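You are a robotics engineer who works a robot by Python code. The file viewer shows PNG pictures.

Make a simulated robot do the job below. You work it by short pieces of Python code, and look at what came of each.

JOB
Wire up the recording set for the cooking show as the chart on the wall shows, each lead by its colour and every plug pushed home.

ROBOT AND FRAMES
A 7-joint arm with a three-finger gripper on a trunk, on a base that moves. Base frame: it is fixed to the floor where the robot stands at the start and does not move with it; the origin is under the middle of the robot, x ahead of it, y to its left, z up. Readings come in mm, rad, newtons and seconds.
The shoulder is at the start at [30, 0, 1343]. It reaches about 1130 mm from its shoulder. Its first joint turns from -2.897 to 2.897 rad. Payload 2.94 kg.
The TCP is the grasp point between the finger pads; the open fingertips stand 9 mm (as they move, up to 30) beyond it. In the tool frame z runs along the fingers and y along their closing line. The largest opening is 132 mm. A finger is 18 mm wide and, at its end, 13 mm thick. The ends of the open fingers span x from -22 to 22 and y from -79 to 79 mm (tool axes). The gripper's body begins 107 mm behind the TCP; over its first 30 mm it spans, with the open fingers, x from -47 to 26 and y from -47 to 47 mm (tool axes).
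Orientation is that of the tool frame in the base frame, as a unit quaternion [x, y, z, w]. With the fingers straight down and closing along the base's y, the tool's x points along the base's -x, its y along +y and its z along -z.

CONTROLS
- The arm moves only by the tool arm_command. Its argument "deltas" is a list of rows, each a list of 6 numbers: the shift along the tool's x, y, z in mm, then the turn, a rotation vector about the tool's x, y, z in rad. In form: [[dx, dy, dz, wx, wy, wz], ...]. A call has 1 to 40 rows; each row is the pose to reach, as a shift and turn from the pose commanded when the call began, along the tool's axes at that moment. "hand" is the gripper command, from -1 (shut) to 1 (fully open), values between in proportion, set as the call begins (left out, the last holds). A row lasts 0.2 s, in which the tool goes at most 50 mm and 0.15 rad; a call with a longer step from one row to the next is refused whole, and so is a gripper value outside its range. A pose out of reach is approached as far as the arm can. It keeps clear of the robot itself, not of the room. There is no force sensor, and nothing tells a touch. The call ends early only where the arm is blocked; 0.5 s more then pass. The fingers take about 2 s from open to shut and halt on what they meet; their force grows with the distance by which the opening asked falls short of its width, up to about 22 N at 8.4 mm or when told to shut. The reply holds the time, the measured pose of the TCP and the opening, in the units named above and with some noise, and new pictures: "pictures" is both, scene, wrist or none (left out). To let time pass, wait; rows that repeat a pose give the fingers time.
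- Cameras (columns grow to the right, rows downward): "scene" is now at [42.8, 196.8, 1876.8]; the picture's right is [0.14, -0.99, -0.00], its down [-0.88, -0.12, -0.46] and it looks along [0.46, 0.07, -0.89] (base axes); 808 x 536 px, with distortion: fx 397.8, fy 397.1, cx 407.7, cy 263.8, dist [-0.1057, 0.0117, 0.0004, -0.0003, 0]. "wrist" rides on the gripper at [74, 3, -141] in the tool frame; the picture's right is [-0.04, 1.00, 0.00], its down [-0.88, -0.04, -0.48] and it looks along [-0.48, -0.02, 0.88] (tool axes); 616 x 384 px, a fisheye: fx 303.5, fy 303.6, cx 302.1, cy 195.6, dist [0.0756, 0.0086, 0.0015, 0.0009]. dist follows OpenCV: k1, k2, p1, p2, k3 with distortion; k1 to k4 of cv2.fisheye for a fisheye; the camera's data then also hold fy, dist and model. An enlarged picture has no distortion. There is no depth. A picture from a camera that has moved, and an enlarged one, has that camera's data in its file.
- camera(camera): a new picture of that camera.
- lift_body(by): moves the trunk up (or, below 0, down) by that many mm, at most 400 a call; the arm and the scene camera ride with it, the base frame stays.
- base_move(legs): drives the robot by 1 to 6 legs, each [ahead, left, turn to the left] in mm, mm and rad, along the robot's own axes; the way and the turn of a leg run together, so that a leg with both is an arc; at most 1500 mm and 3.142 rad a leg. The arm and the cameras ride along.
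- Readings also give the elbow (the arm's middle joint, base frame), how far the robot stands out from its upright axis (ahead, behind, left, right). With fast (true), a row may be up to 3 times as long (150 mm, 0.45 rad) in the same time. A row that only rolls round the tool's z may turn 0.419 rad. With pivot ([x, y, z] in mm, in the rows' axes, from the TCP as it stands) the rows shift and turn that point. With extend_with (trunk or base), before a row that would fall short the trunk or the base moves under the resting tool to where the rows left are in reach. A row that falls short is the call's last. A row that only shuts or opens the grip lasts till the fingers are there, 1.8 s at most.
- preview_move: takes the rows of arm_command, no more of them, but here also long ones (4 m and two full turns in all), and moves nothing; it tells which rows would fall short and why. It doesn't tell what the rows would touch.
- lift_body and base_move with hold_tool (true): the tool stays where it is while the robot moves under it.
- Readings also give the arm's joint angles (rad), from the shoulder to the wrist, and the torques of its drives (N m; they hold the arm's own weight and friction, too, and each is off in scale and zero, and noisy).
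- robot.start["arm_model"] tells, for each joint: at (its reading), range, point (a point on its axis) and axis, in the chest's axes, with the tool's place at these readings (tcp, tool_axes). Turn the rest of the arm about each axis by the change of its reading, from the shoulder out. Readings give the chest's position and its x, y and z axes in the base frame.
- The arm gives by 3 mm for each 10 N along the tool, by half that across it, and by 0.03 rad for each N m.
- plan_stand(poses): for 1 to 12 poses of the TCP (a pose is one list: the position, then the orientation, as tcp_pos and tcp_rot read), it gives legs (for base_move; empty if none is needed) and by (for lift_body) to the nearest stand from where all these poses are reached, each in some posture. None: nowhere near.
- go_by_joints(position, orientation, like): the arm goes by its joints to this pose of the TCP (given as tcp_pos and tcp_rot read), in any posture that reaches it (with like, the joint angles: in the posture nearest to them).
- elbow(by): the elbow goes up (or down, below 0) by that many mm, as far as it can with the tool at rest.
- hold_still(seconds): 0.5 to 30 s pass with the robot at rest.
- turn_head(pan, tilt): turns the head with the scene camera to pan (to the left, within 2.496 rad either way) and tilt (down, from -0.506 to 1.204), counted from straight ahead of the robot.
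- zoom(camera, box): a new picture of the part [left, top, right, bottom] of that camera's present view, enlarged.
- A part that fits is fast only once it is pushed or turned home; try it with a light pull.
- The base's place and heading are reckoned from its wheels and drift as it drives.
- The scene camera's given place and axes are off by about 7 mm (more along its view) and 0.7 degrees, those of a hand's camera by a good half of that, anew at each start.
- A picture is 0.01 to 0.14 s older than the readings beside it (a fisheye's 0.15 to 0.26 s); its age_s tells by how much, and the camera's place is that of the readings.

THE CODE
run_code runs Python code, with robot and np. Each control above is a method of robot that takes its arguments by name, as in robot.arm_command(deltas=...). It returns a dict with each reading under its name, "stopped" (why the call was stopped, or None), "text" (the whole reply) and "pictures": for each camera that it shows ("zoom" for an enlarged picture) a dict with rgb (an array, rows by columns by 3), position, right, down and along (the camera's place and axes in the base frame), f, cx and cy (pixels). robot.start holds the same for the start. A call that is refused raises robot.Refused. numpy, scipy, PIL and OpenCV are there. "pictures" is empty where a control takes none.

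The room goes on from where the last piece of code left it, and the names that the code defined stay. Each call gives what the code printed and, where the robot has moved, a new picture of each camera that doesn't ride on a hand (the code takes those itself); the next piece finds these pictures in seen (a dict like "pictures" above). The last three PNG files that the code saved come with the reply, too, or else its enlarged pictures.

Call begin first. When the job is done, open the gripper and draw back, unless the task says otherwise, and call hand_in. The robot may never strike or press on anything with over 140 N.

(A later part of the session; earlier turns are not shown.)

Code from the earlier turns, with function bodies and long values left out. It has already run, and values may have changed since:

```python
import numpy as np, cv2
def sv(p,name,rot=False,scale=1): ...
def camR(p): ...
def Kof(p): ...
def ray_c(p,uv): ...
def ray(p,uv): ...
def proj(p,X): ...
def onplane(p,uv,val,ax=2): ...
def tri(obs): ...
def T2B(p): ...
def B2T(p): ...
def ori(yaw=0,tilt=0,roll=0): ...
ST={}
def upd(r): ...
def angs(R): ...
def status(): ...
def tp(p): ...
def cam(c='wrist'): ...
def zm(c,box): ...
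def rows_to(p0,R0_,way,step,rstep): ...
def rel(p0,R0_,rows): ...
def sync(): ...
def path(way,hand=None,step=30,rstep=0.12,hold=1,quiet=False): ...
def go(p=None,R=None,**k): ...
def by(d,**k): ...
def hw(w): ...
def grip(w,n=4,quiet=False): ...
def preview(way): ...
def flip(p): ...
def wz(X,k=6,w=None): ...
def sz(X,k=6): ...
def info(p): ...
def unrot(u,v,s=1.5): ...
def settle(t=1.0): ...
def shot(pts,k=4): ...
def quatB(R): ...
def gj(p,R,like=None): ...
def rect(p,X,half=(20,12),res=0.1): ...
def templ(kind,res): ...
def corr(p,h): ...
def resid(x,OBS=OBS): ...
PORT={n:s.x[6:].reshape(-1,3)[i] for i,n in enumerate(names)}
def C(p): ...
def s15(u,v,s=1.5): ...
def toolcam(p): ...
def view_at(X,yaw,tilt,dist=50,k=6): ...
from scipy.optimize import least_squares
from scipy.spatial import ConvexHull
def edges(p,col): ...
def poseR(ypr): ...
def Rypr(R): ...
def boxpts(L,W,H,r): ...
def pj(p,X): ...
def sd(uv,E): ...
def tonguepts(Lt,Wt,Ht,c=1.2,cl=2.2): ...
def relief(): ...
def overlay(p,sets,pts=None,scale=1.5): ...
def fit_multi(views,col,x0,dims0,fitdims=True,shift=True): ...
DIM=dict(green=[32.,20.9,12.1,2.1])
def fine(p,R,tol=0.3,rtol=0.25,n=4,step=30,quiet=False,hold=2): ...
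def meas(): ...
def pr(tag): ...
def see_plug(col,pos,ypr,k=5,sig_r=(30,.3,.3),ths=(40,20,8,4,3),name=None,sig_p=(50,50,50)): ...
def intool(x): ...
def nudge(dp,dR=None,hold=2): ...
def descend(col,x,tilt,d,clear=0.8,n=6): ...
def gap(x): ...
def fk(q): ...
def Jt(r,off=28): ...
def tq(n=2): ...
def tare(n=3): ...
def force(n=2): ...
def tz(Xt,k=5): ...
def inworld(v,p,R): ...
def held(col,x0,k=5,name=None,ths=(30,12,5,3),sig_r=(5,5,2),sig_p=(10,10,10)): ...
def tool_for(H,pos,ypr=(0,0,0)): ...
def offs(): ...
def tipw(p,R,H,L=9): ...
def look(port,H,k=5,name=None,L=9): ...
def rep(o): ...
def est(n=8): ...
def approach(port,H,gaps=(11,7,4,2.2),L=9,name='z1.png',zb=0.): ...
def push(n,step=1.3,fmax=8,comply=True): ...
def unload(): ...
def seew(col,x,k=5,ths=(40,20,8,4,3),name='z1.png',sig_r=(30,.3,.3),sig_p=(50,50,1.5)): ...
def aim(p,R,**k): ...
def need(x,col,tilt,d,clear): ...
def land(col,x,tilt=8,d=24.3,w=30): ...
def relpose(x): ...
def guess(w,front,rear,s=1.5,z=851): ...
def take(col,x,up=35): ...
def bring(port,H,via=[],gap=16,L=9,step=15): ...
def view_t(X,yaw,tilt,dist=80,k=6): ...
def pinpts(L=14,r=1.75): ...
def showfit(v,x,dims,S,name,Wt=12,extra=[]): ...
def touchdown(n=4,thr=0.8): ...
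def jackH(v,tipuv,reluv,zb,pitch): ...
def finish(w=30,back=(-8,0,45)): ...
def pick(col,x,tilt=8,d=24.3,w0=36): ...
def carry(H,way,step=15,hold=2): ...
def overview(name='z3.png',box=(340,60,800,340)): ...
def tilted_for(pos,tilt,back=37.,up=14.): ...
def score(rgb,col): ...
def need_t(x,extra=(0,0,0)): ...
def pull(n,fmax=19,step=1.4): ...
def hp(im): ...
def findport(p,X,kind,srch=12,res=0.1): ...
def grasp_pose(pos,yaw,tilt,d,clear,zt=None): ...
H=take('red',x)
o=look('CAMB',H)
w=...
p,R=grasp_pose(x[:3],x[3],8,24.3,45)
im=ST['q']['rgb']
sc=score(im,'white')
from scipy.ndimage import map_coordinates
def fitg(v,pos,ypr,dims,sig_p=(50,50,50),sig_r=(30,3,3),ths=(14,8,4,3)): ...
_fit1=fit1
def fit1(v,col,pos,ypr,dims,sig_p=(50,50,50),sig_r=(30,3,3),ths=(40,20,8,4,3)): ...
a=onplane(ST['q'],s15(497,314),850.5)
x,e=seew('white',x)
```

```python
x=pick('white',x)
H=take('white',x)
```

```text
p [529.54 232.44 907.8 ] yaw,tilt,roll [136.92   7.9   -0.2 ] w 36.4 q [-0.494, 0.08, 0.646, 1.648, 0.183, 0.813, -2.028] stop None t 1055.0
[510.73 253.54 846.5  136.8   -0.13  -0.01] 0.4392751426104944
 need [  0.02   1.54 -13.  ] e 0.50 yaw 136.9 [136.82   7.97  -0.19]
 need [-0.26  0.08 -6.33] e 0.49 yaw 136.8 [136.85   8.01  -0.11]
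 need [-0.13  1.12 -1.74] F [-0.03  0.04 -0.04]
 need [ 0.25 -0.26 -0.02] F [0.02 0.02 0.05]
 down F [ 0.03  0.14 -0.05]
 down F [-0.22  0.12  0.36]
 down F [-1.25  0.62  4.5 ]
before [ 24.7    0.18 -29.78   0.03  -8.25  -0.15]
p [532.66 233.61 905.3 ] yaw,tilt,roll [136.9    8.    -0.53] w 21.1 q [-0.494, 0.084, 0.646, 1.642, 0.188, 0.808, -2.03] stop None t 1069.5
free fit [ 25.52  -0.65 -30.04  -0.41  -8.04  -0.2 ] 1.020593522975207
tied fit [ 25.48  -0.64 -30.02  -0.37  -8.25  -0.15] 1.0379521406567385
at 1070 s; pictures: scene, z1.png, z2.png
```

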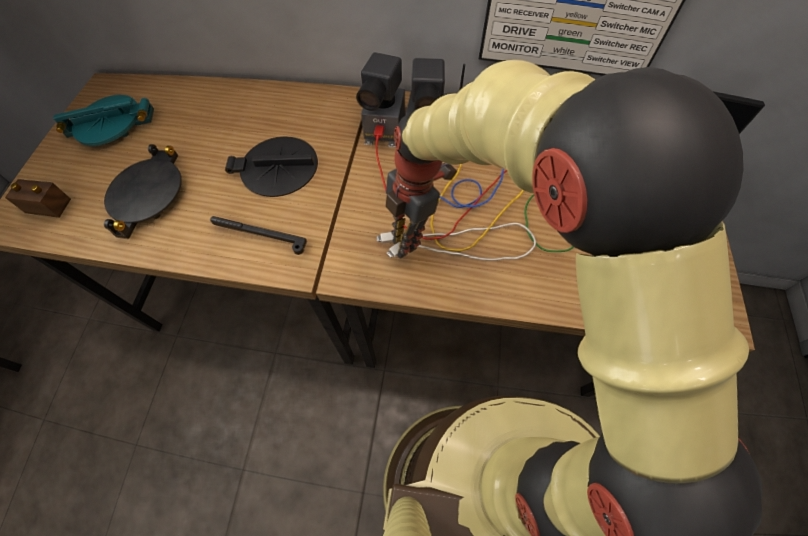

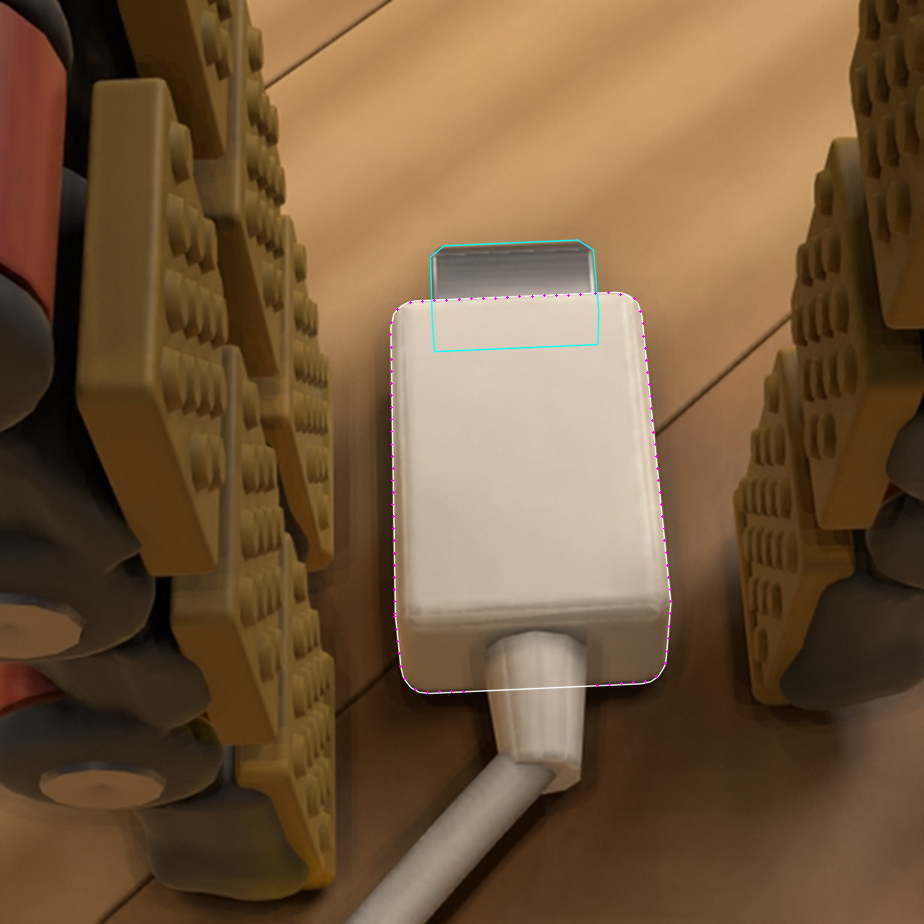

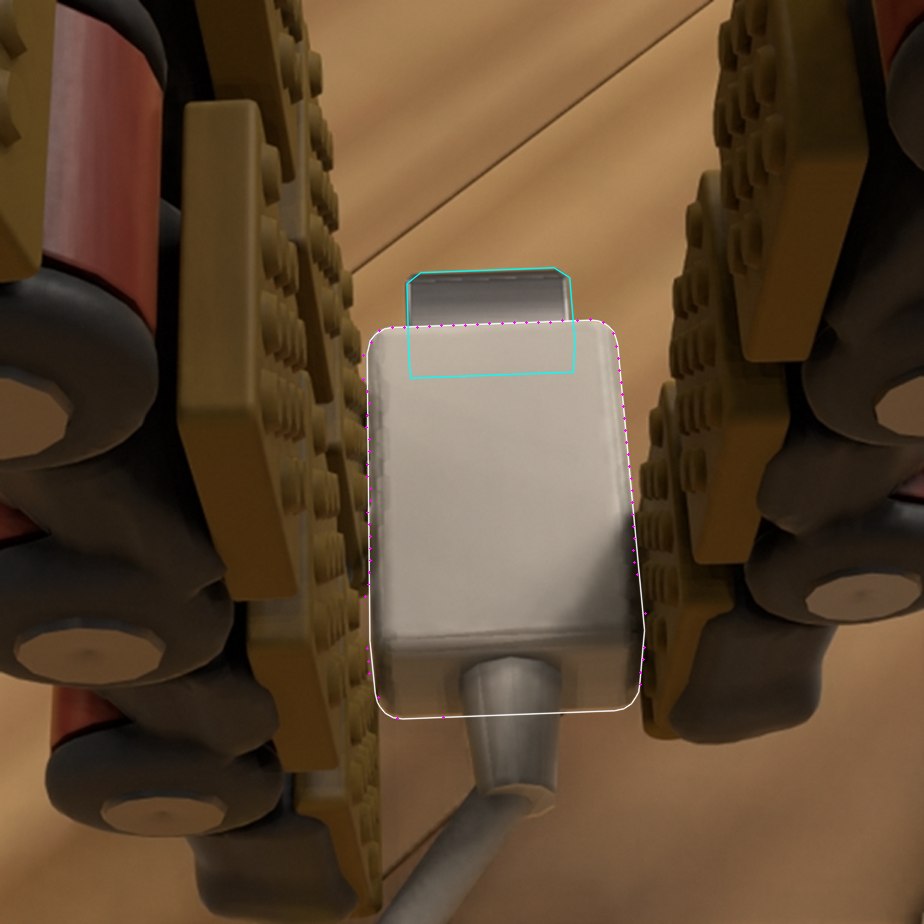

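```python
DIM['white']=[32.15,21.0,12.15,2.1]
H[0]=26.35; H[2]=-31.5
carry(H,[([520,230,980],115),([570,100,1050],70),([650,-50,1050],25),([740,-170,1000],0)])
overview('z3.png',(340,80,760,340))
```

```text
p [ 711.79 -169.73 1026.  ] yaw,tilt,roll [0.58 7.72 0.86] w 21.1 q [0.229, 0.175, 0.459, 1.442, 0.059, 0.934, -0.272] stop None t 1079.0
at 1080 s; pictures: scene, z3.png
```

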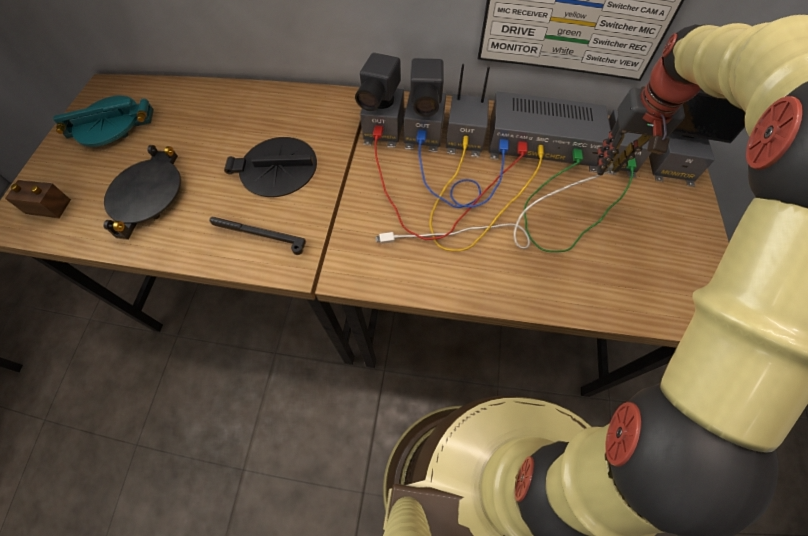

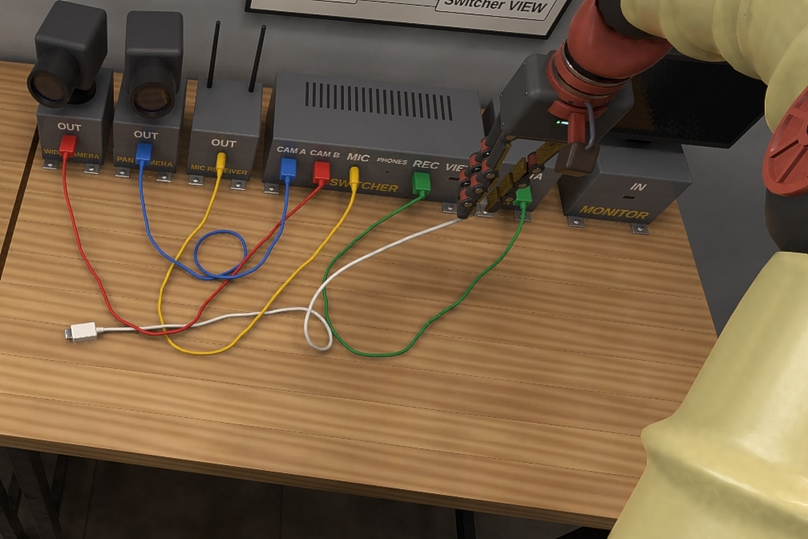

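```python
carry(H,[([680,-270,950],-25),([640,-350,920],-40)],step=10)
overview('z1.png',(340,80,760,340))
carry(H,[([600,-420,910],-45)],step=8)
overview('z2.png',(340,80,760,340))
```

```text
p [ 617.   -329.04  945.9 ] yaw,tilt,roll [-39.66   8.34  -0.33] w 21.1 q [0.494, 0.14, 0.562, 1.566, -0.049, 0.73, 0.23] stop None t 1085.0
p [ 579.52 -398.36  937.7 ] yaw,tilt,roll [-44.49   8.04   0.29] w 21.1 q [0.634, 0.162, 0.562, 1.55, -0.019, 0.723, 0.154] stop None t 1088.0
at 1088 s; pictures: scene, z1.png, z2.png
```

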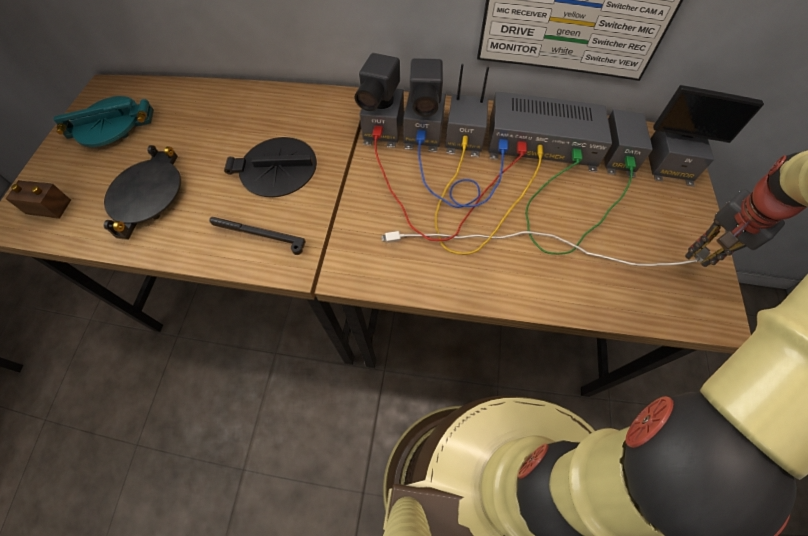

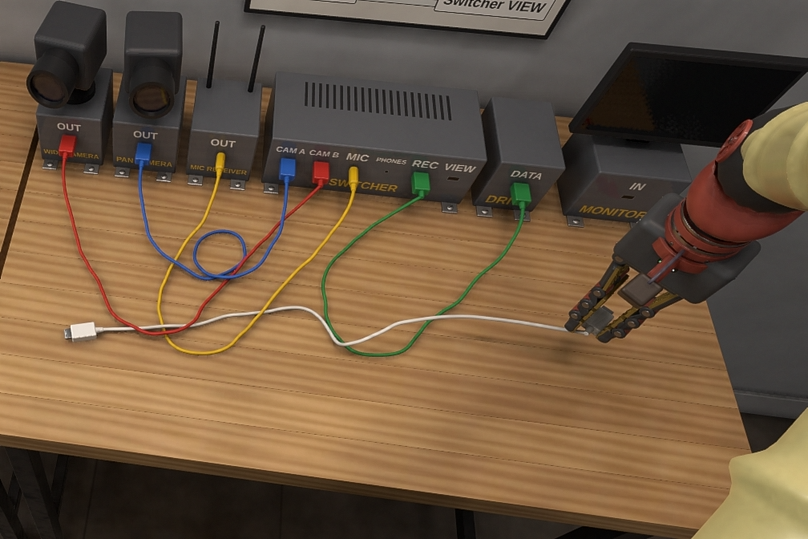

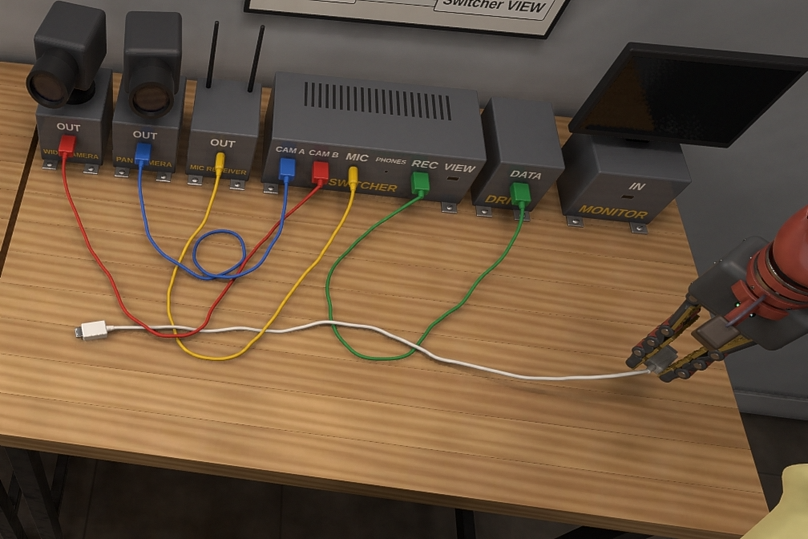

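```python
r=upd(robot.turn_head(pan=-0.9,tilt=0.9)); S=tp(r['pictures']['scene']); sv(S,'s.png')
print(preview([([450,-560,960],ori(-60,8)),([300,-700,980],ori(-80,8))]))
print([ (P,proj(S,P).round()) for P in ([300,-700,980],[300,-700,0],[300,-1000,0],[600,-1000,0],[600,-1300,0])])
```

```text
every row is in reach
[([300, -700, 980], array([539., 191.])), ([300, -700, 0], array([481., 360.])), ([300, -1000, 0], array([514., 314.])), ([600, -1000, 0], array([462., 282.])), ([600, -1300, 0], array([492., 247.]))]
at 1090 s; pictures: scene, s.png
```

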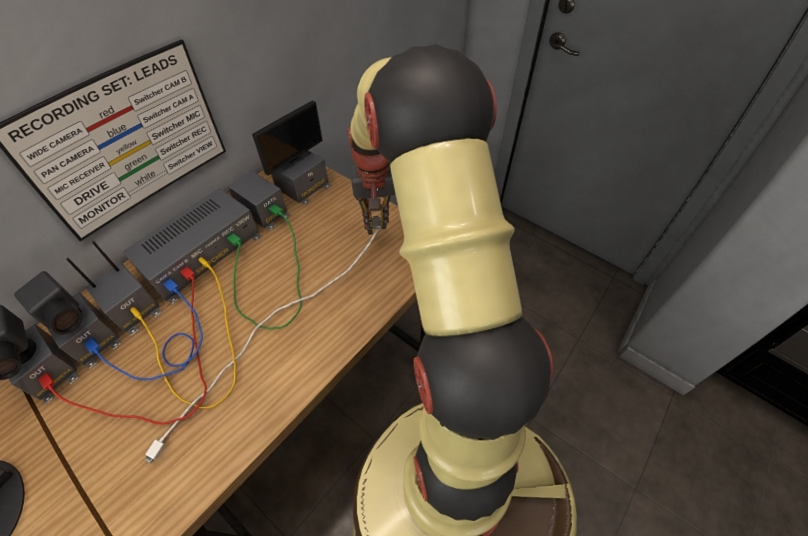

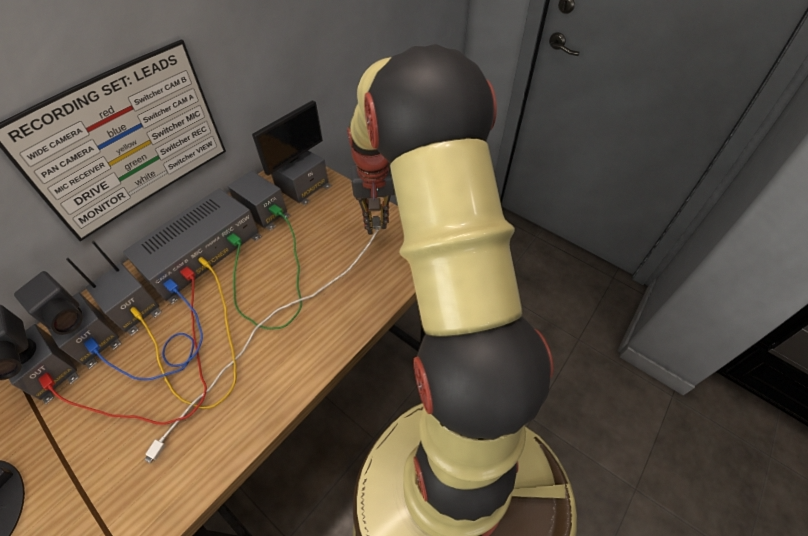

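```python
print([onplane(S,uv,0) for uv in [(622,355),(686,393),(636,282),(505,222)]])
r=upd(robot.turn_head(pan=0.0,tilt=1.0))
S=tp(r['pictures']['scene'])
def zs(X,k=3.5,name='z1.png'): sv(sz(X,k),name)
carry(H,[([560,-490,910],-50)],step=6); zs([620,100,845],name='z1.png')
carry(H,[([520,-550,910],-55)],step=6); zs([620,100,845],name='z2.png')
```

```text
[array([ -207.26, -1115.8 ,     0.  ]), array([ -517.37, -1116.47,    -0.  ]), array([ -120.91, -1570.38,     0.  ]), array([  641.03, -1510.83,    -0.  ])]
p [ 540.19 -466.77  937.  ] yaw,tilt,roll [-49.81   8.05   0.19] w 21.1 q [0.763, 0.199, 0.55, 1.511, -0.017, 0.737, 0.115] stop None t 1095.0
p [ 502.67 -524.52  935.8 ] yaw,tilt,roll [-54.7    8.43  -0.17] w 21.1 q [0.869, 0.236, 0.539, 1.471, -0.021, 0.745, 0.096] stop None t 1098.5
at 1099 s; pictures: scene, z1.png, z2.png
```

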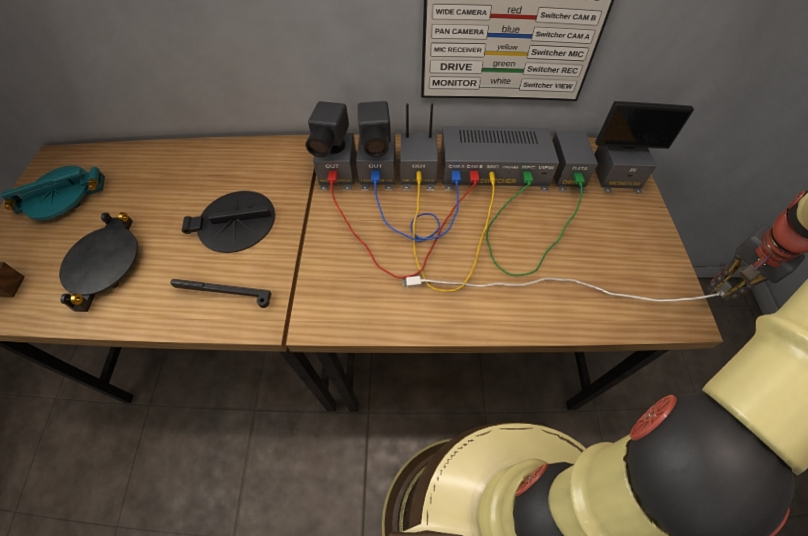

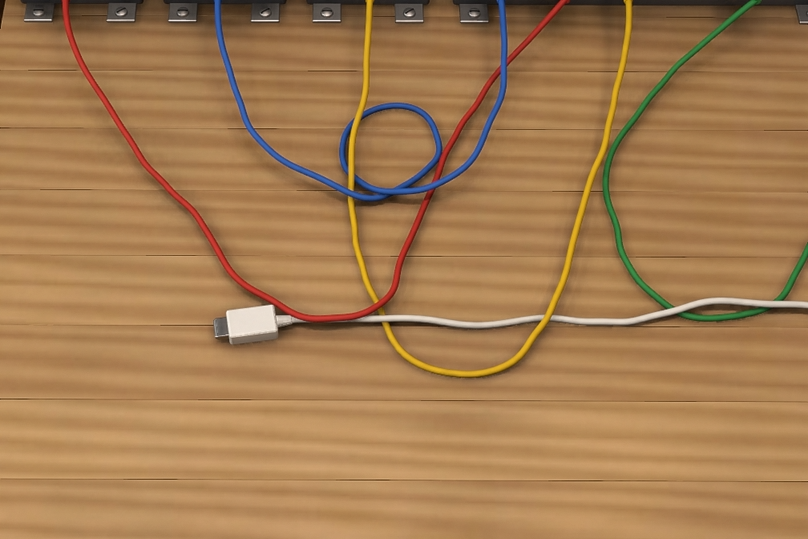

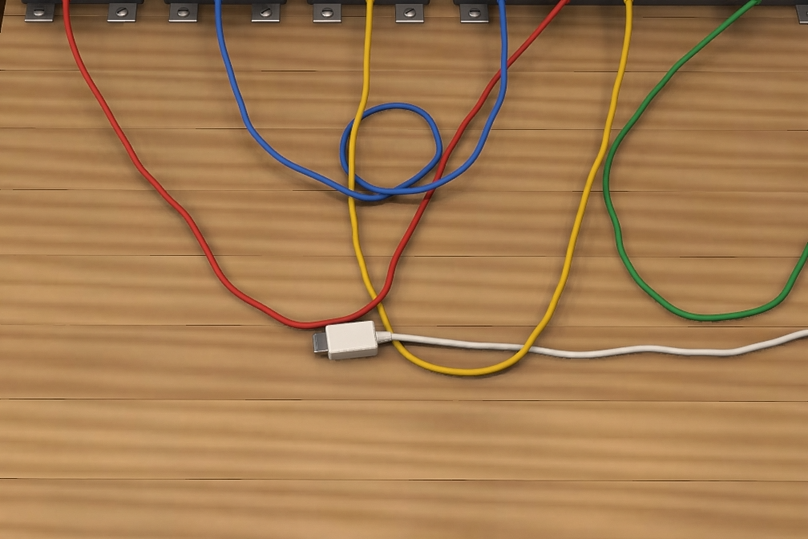

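```python
carry(H,[([470,-590,910],-60)],step=6); zs([600,50,845],name='z1.png')
carry(H,[([430,-635,910],-65)],step=6); zs([600,50,845],name='z2.png')
```

```text
p [ 455.34 -563.86  938.2 ] yaw,tilt,roll [-59.4    8.34   0.39] w 21.1 q [0.97, 0.244, 0.532, 1.461, -0.005, 0.756, 0.07] stop None t 1101.7
p [ 420.27 -608.43  937.7 ] yaw,tilt,roll [-64.77   8.57   0.01] w 21.1 q [1.052, 0.288, 0.515, 1.41, -0.016, 0.777, 0.087] stop None t 1104.7
at 1105 s; pictures: scene, z1.png, z2.png
```

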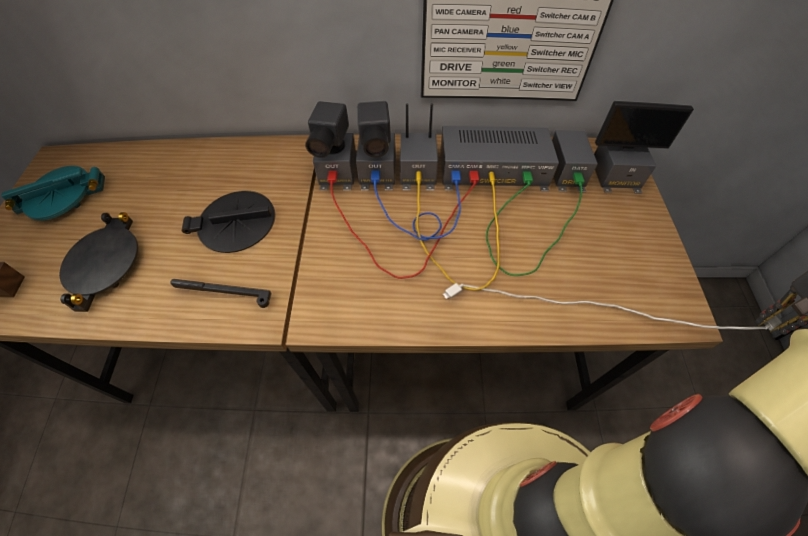

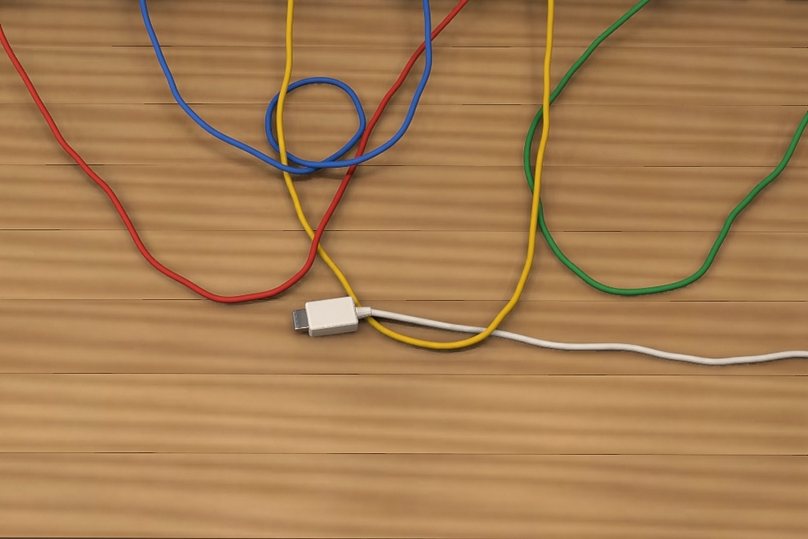

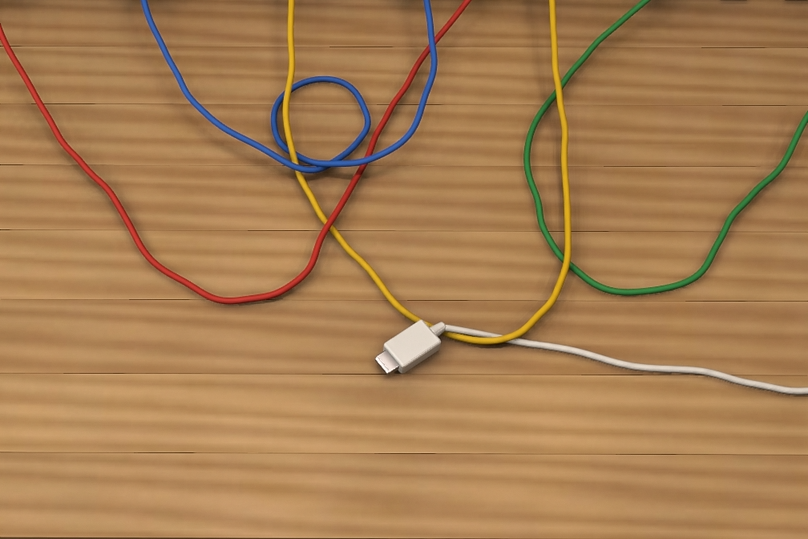

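```python
tare(); dvec=np.array([-0.45,-0.89,0])*10; Fp=np.zeros(3)
ims=[]
for i in range(6):
    by(dvec,step=4,hold=2,quiet=True); settle(.5); F=force(2); print(i,F,'along',-(F@dvec)/10)
    ims.append(sz([570,0,845],6)['rgb'][::2,::2])
    if -(F@dvec)/10>2.5: break
while len(ims)%3: ims.append(ims[0]*0)
sv(np.vstack([np.hstack(ims[i:i+3]) for i in range(0,len(ims),3)]),'m.png')
```

```text
0 [ 0.09 -0.14 -0.35] along -0.08298597558607212
1 [ 0.08 -0.08 -0.83] along -0.03509371935249346
2 [ 0.14 -0.24 -1.27] along -0.14971843822548486
3 [ 0.09 -0.2  -1.53] along -0.1377646483899299
4 [ 0.14 -0.47 -2.09] along -0.35670882744271737
5 [ 0.25 -0.5  -2.69] along -0.3292230650643792
at 1119 s; pictures: scene, m.png
```

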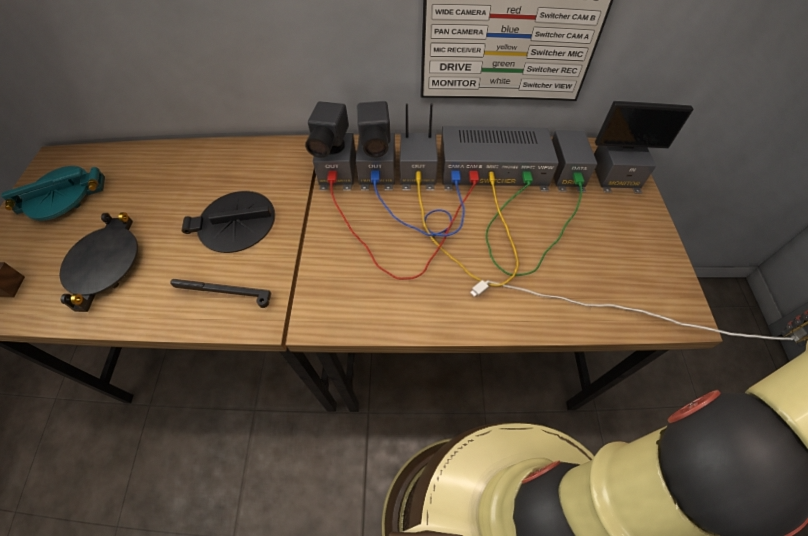

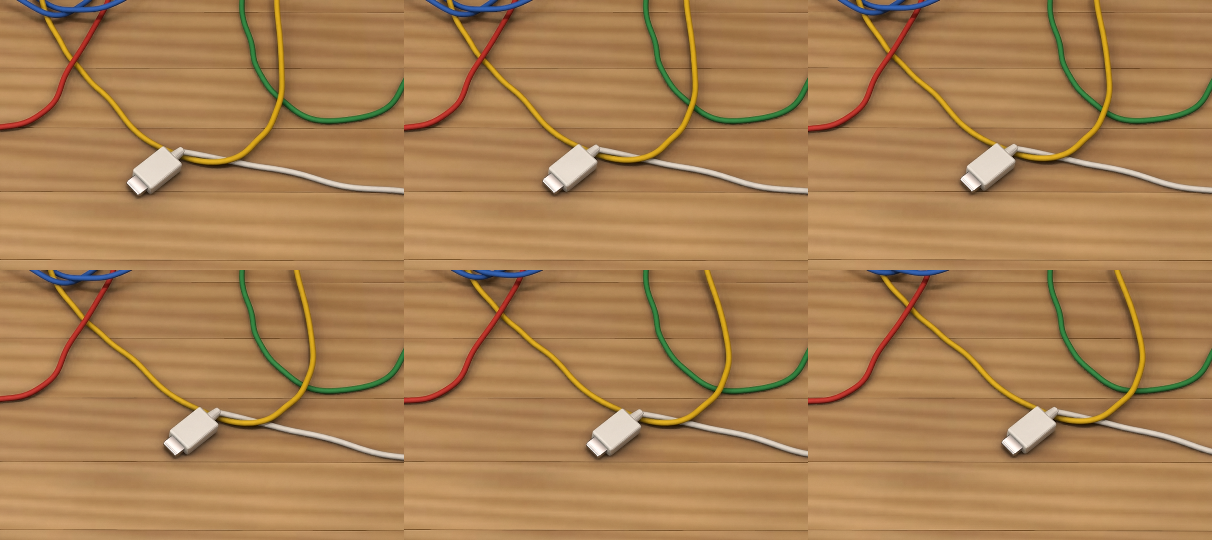

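```python
tare(); ims=[]
for i in range(6):
    by(dvec,step=4,hold=2,quiet=True); settle(.5); F=force(2); print(i,F,'along',-(F@dvec)/10)
    ims.append(sz([580,-50,845],6)['rgb'][::2,::2])
    if -(F@dvec)/10>1.5: break
while len(ims)%3: ims.append(ims[0]*0)
sv(np.vstack([np.hstack(ims[i:i+3]) for i in range(0,len(ims),3)]),'m.png'); status()
```

```text
0 [-0.09 -0.11 -0.28] along -0.14014711463165447
1 [ 0.1  -0.08 -0.86] along -0.02517268465602404
2 [ 0.14 -0.27 -1.3 ] along -0.1734860509496855
3 [ 0.11 -0.3  -1.65] along -0.2133333253565574
4 [ 0.18 -0.53 -2.24] along -0.3929756260773965
5 [ 0.23 -0.53 -2.58] along -0.36506388998412415
p [ 364.35 -712.73  937.  ] yaw,tilt,roll [-64.77   8.42   0.06] w 21.1 q [1.197, 0.478, 0.435, 1.201, 0.014, 0.88, -0.077] stop None t 1133.2
at 1133 s; pictures: scene, m.png
```

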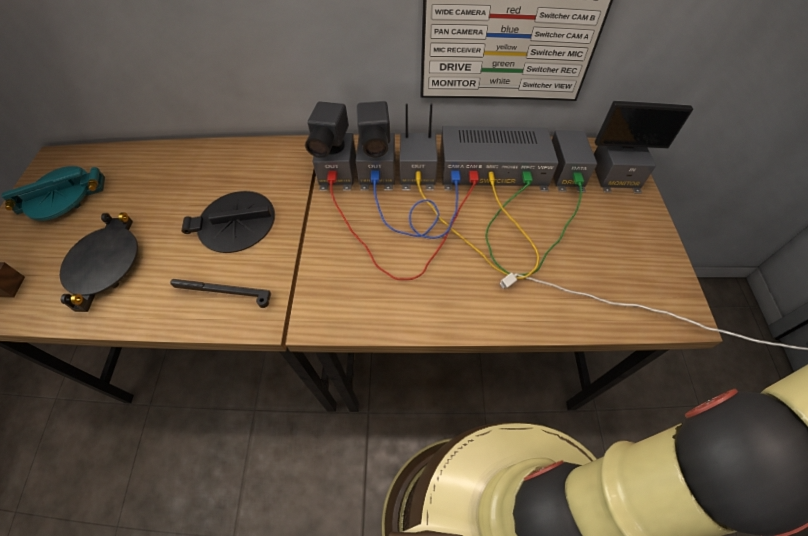

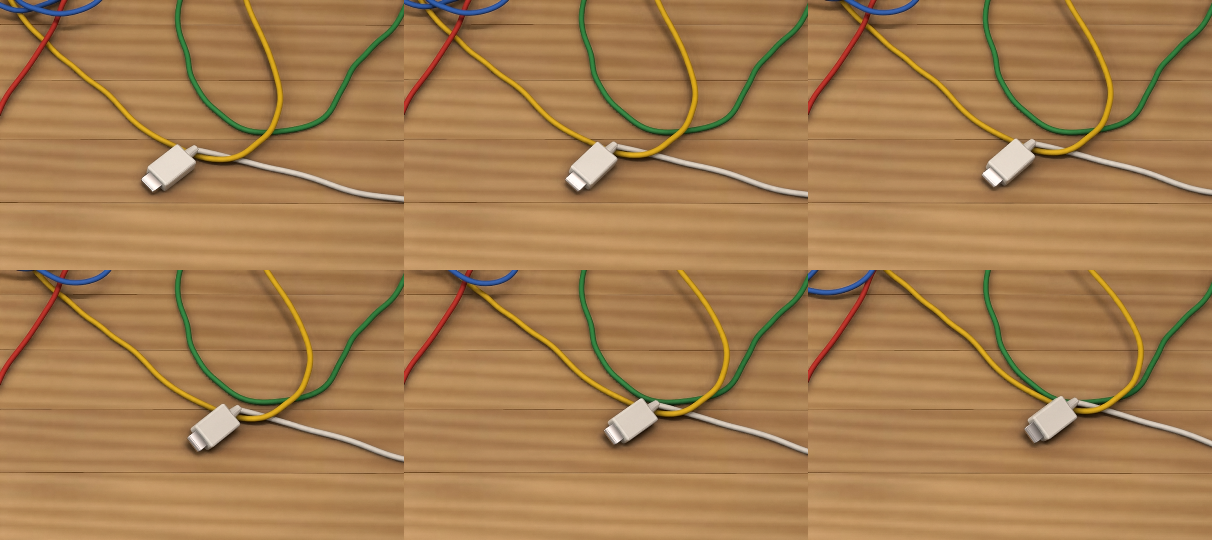

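```python
carry(H,[([400,-690,1060],-62),([440,-600,1200],-58),([480,-500,1300],-55)],step=12)
zs([600,-80,860],4,'z1.png')
tare(); ims=[]
for i in range(6):
    r=upd(robot.lift_body(by=22)); settle(.5); F=force(2); print(i,F,ST['p'])
    ims.append(sz([600,-110,880],5)['rgb'][::2,::2])
    if np.linalg.norm(F)>1.5: break
sync()
while len(ims)%3: ims.append(ims[0]*0)
sv(np.vstack([np.hstack(ims[i:i+3]) for i in range(0,len(ims),3)]),'m.png'); status()
```

```text
p [ 462.82 -478.61 1328.4 ] yaw,tilt,roll [-54.68   8.05   0.17] w 20.8 q [0.874, 0.099, 0.166, 1.194, -0.009, 1.538, 0.079] stop None t 1143.4
0 [ 0.02 -0.04 -0.08] [ 462.76 -476.96 1351.9 ]
1 [ 0.05 -0.01 -0.22] [ 462.11 -477.63 1374.  ]
2 [ 0.01  0.09 -0.2 ] [ 462.82 -478.1  1397.5 ]
3 [-0.01  0.08 -0.17] [ 461.88 -478.2  1417.4 ]
4 [ 0.    0.13 -0.26] [ 462.98 -478.33 1439.5 ]
5 [ 0.04  0.14 -0.32] [ 462.64 -478.47 1459.9 ]
p [ 462.64 -478.47 1459.9 ] yaw,tilt,roll [-54.68   8.05   0.17] w 20.8 q [0.874, 0.101, 0.161, 1.196, -0.007, 1.539, 0.079] stop None t 1158.1
at 1158 s; pictures: scene, z1.png, m.png
```

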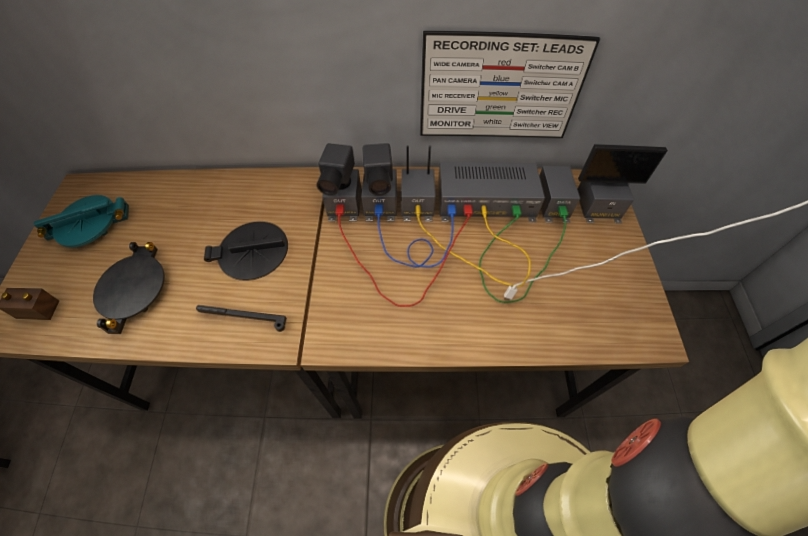

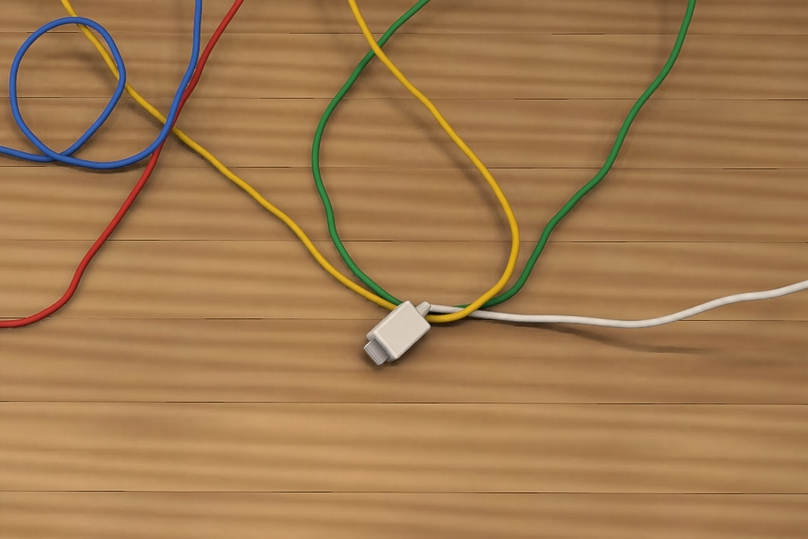

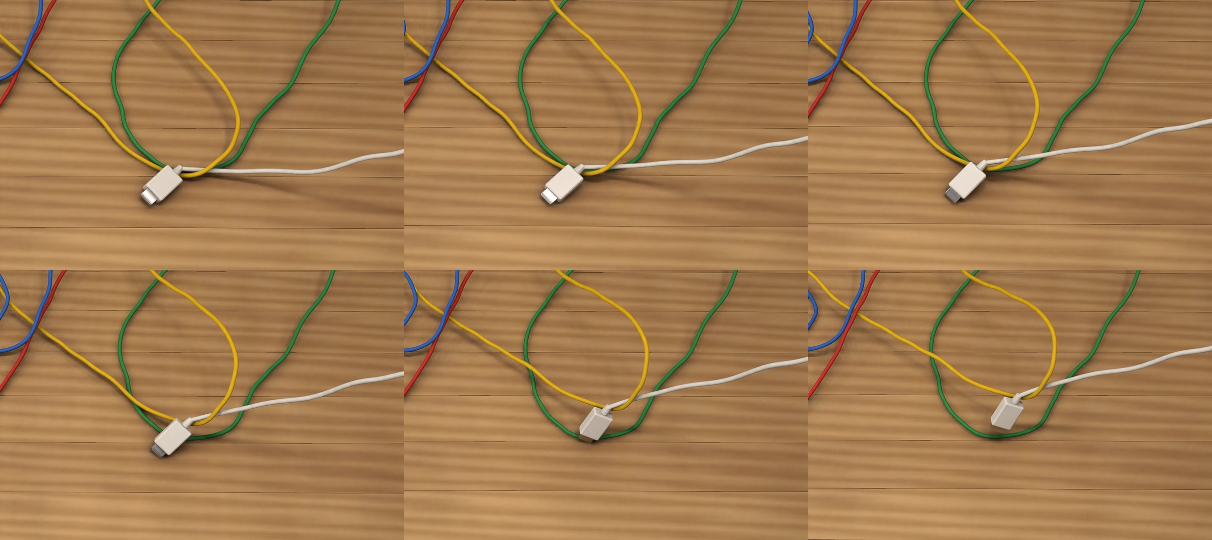

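```python
import inspect
status()
print(H)
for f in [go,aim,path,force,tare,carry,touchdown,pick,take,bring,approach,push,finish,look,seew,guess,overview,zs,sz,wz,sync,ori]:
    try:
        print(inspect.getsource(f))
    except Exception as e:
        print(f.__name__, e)
r=robot.camera(camera='scene')
from PIL import Image
Image.fromarray(r['pictures']['scene']['rgb']).resize((1616,1072)).save('s.png')
```

```text
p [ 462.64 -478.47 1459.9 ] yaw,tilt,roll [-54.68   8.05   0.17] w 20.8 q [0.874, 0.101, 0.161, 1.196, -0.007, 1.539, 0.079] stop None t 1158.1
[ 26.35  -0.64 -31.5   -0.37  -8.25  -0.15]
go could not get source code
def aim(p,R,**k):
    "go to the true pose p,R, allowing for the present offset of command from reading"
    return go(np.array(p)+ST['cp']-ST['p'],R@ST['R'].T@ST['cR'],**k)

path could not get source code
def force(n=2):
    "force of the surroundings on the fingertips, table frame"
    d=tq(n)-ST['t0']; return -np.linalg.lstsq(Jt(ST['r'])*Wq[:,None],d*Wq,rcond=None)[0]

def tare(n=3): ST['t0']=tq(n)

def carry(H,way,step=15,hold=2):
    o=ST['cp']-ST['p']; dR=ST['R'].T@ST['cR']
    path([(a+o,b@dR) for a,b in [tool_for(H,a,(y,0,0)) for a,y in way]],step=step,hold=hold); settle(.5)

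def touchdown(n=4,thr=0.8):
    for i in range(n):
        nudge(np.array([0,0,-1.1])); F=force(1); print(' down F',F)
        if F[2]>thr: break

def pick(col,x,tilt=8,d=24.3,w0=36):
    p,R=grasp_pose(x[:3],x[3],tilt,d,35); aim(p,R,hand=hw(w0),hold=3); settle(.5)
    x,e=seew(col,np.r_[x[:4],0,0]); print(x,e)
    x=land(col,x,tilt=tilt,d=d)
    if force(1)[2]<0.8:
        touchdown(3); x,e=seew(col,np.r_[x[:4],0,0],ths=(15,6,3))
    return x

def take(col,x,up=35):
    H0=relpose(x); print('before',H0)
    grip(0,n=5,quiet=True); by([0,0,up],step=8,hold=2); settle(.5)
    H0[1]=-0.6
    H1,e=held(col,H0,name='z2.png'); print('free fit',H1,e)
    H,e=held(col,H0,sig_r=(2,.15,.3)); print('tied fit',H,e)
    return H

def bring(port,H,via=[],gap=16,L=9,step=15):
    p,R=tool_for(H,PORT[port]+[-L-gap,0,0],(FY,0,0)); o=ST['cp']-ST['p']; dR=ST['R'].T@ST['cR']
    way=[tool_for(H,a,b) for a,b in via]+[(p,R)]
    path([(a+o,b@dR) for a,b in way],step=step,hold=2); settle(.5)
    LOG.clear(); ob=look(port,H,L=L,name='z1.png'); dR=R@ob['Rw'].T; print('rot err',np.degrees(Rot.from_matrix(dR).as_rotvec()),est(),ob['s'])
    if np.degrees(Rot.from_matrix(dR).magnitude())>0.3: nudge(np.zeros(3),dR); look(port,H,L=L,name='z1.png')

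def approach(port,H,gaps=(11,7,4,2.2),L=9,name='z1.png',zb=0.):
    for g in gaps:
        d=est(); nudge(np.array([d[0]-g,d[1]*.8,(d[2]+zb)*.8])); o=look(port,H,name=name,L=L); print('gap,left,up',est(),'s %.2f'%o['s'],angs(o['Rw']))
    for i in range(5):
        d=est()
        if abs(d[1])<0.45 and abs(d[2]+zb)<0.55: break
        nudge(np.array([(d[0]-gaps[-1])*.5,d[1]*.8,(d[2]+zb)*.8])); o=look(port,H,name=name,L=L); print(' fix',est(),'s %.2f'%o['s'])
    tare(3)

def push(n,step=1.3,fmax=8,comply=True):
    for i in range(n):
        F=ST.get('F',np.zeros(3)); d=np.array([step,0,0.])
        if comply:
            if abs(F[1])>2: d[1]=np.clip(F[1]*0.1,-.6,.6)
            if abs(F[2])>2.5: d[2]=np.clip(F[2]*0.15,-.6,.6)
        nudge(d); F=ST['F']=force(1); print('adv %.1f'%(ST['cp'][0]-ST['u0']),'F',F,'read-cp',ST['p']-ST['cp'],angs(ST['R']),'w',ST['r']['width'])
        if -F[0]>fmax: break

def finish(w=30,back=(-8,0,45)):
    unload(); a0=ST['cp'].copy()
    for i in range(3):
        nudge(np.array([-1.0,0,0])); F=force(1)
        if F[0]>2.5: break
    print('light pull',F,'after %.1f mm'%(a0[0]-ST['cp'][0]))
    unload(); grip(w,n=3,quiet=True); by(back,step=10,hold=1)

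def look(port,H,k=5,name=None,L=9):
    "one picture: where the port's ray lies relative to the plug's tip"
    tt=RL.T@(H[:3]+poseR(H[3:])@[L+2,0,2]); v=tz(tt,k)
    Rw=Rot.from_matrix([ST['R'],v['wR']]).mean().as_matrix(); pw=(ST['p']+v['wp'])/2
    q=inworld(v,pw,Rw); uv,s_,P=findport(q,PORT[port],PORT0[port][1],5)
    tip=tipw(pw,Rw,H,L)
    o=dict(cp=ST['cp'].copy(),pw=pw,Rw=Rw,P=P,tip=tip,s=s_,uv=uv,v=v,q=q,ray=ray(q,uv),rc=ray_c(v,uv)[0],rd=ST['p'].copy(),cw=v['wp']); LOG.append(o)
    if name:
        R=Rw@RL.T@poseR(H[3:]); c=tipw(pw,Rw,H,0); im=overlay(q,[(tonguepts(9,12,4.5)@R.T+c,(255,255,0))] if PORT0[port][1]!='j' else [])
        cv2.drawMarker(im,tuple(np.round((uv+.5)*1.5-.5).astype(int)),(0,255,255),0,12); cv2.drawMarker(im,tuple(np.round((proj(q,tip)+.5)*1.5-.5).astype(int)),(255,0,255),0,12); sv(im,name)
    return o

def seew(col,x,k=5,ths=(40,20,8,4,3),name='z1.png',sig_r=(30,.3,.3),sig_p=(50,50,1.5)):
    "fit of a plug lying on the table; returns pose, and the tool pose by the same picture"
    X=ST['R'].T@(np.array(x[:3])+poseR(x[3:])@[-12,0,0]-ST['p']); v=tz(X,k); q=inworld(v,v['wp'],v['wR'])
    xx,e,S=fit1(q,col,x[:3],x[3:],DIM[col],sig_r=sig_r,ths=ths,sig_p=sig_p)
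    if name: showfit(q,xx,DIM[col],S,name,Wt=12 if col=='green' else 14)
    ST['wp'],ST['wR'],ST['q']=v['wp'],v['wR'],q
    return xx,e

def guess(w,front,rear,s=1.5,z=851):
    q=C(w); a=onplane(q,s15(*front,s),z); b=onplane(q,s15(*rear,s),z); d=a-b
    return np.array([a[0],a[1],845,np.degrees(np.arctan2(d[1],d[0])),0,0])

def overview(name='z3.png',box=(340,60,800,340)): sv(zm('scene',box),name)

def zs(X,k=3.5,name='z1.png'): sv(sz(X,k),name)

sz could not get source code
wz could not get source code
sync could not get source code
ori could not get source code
at 1158 s; pictures: s.png
```

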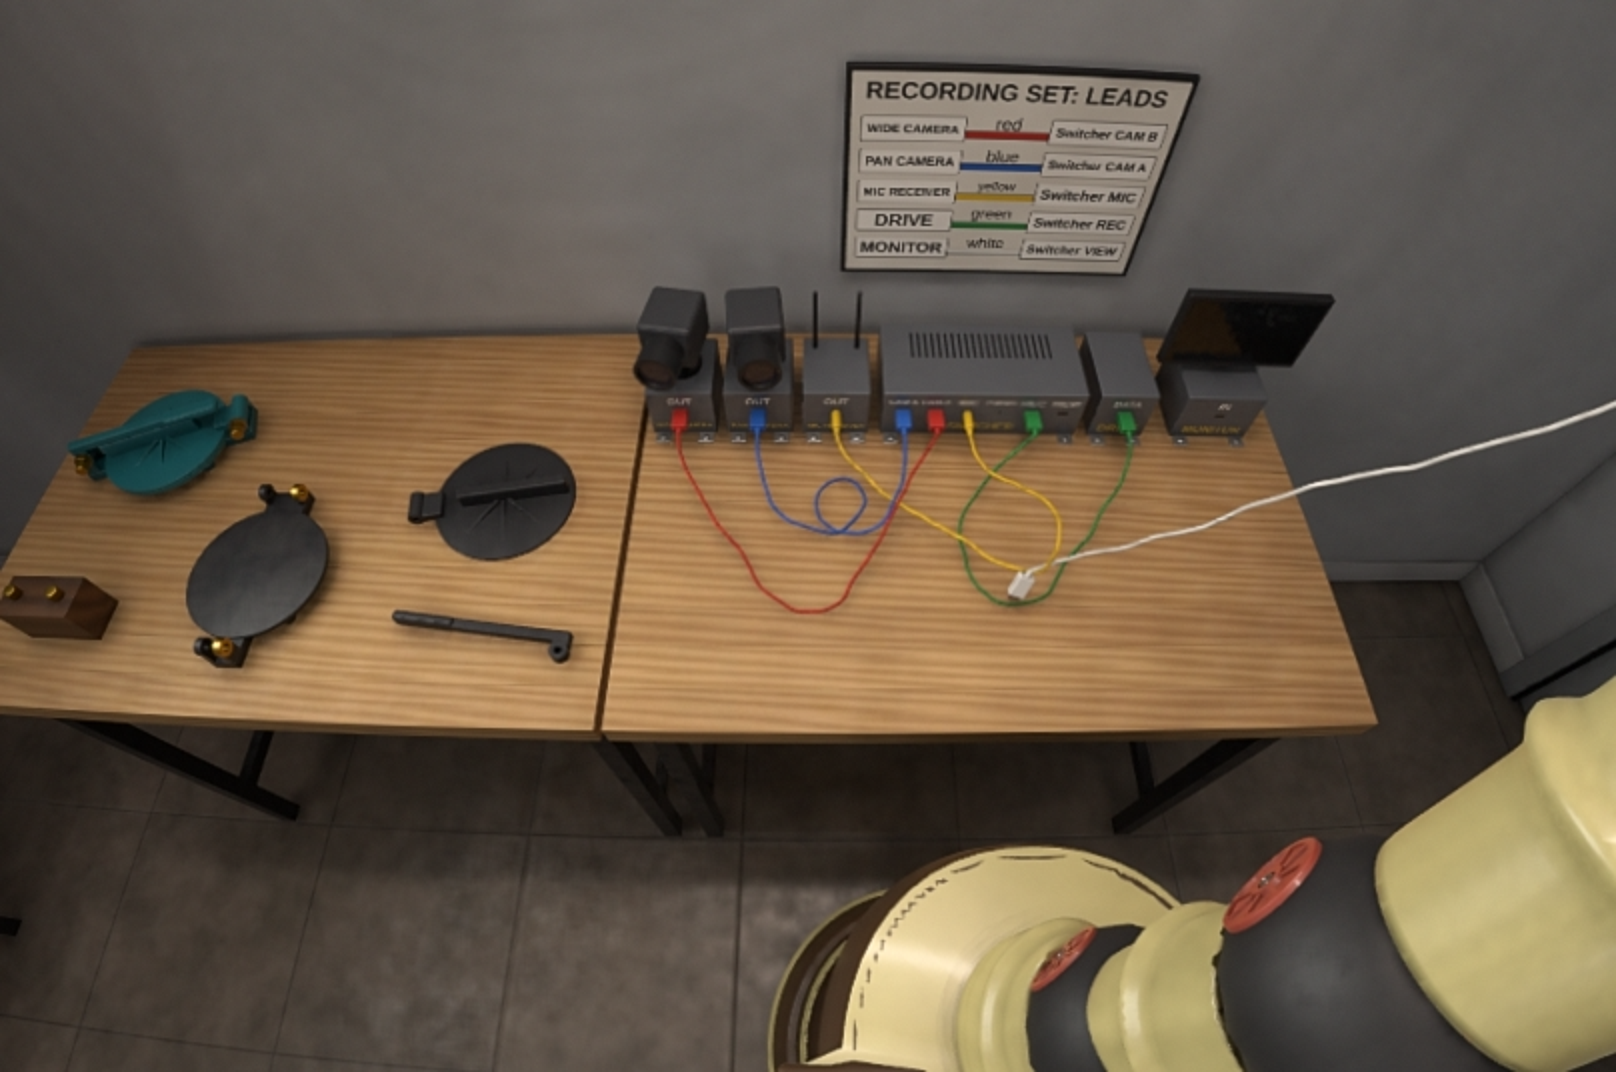

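```python
sv(zm('scene',(470,255,560,315)),'z1.png'); sv(zm('scene',(400,190,640,340)),'z2.png'); print(force(3))
w=flip(cam()); sv(w,'w.png',scale=1.5)
```

```text
[-0.02  0.15 -0.31]
at 1159 s; pictures: scene, z1.png, z2.png, w.png
```

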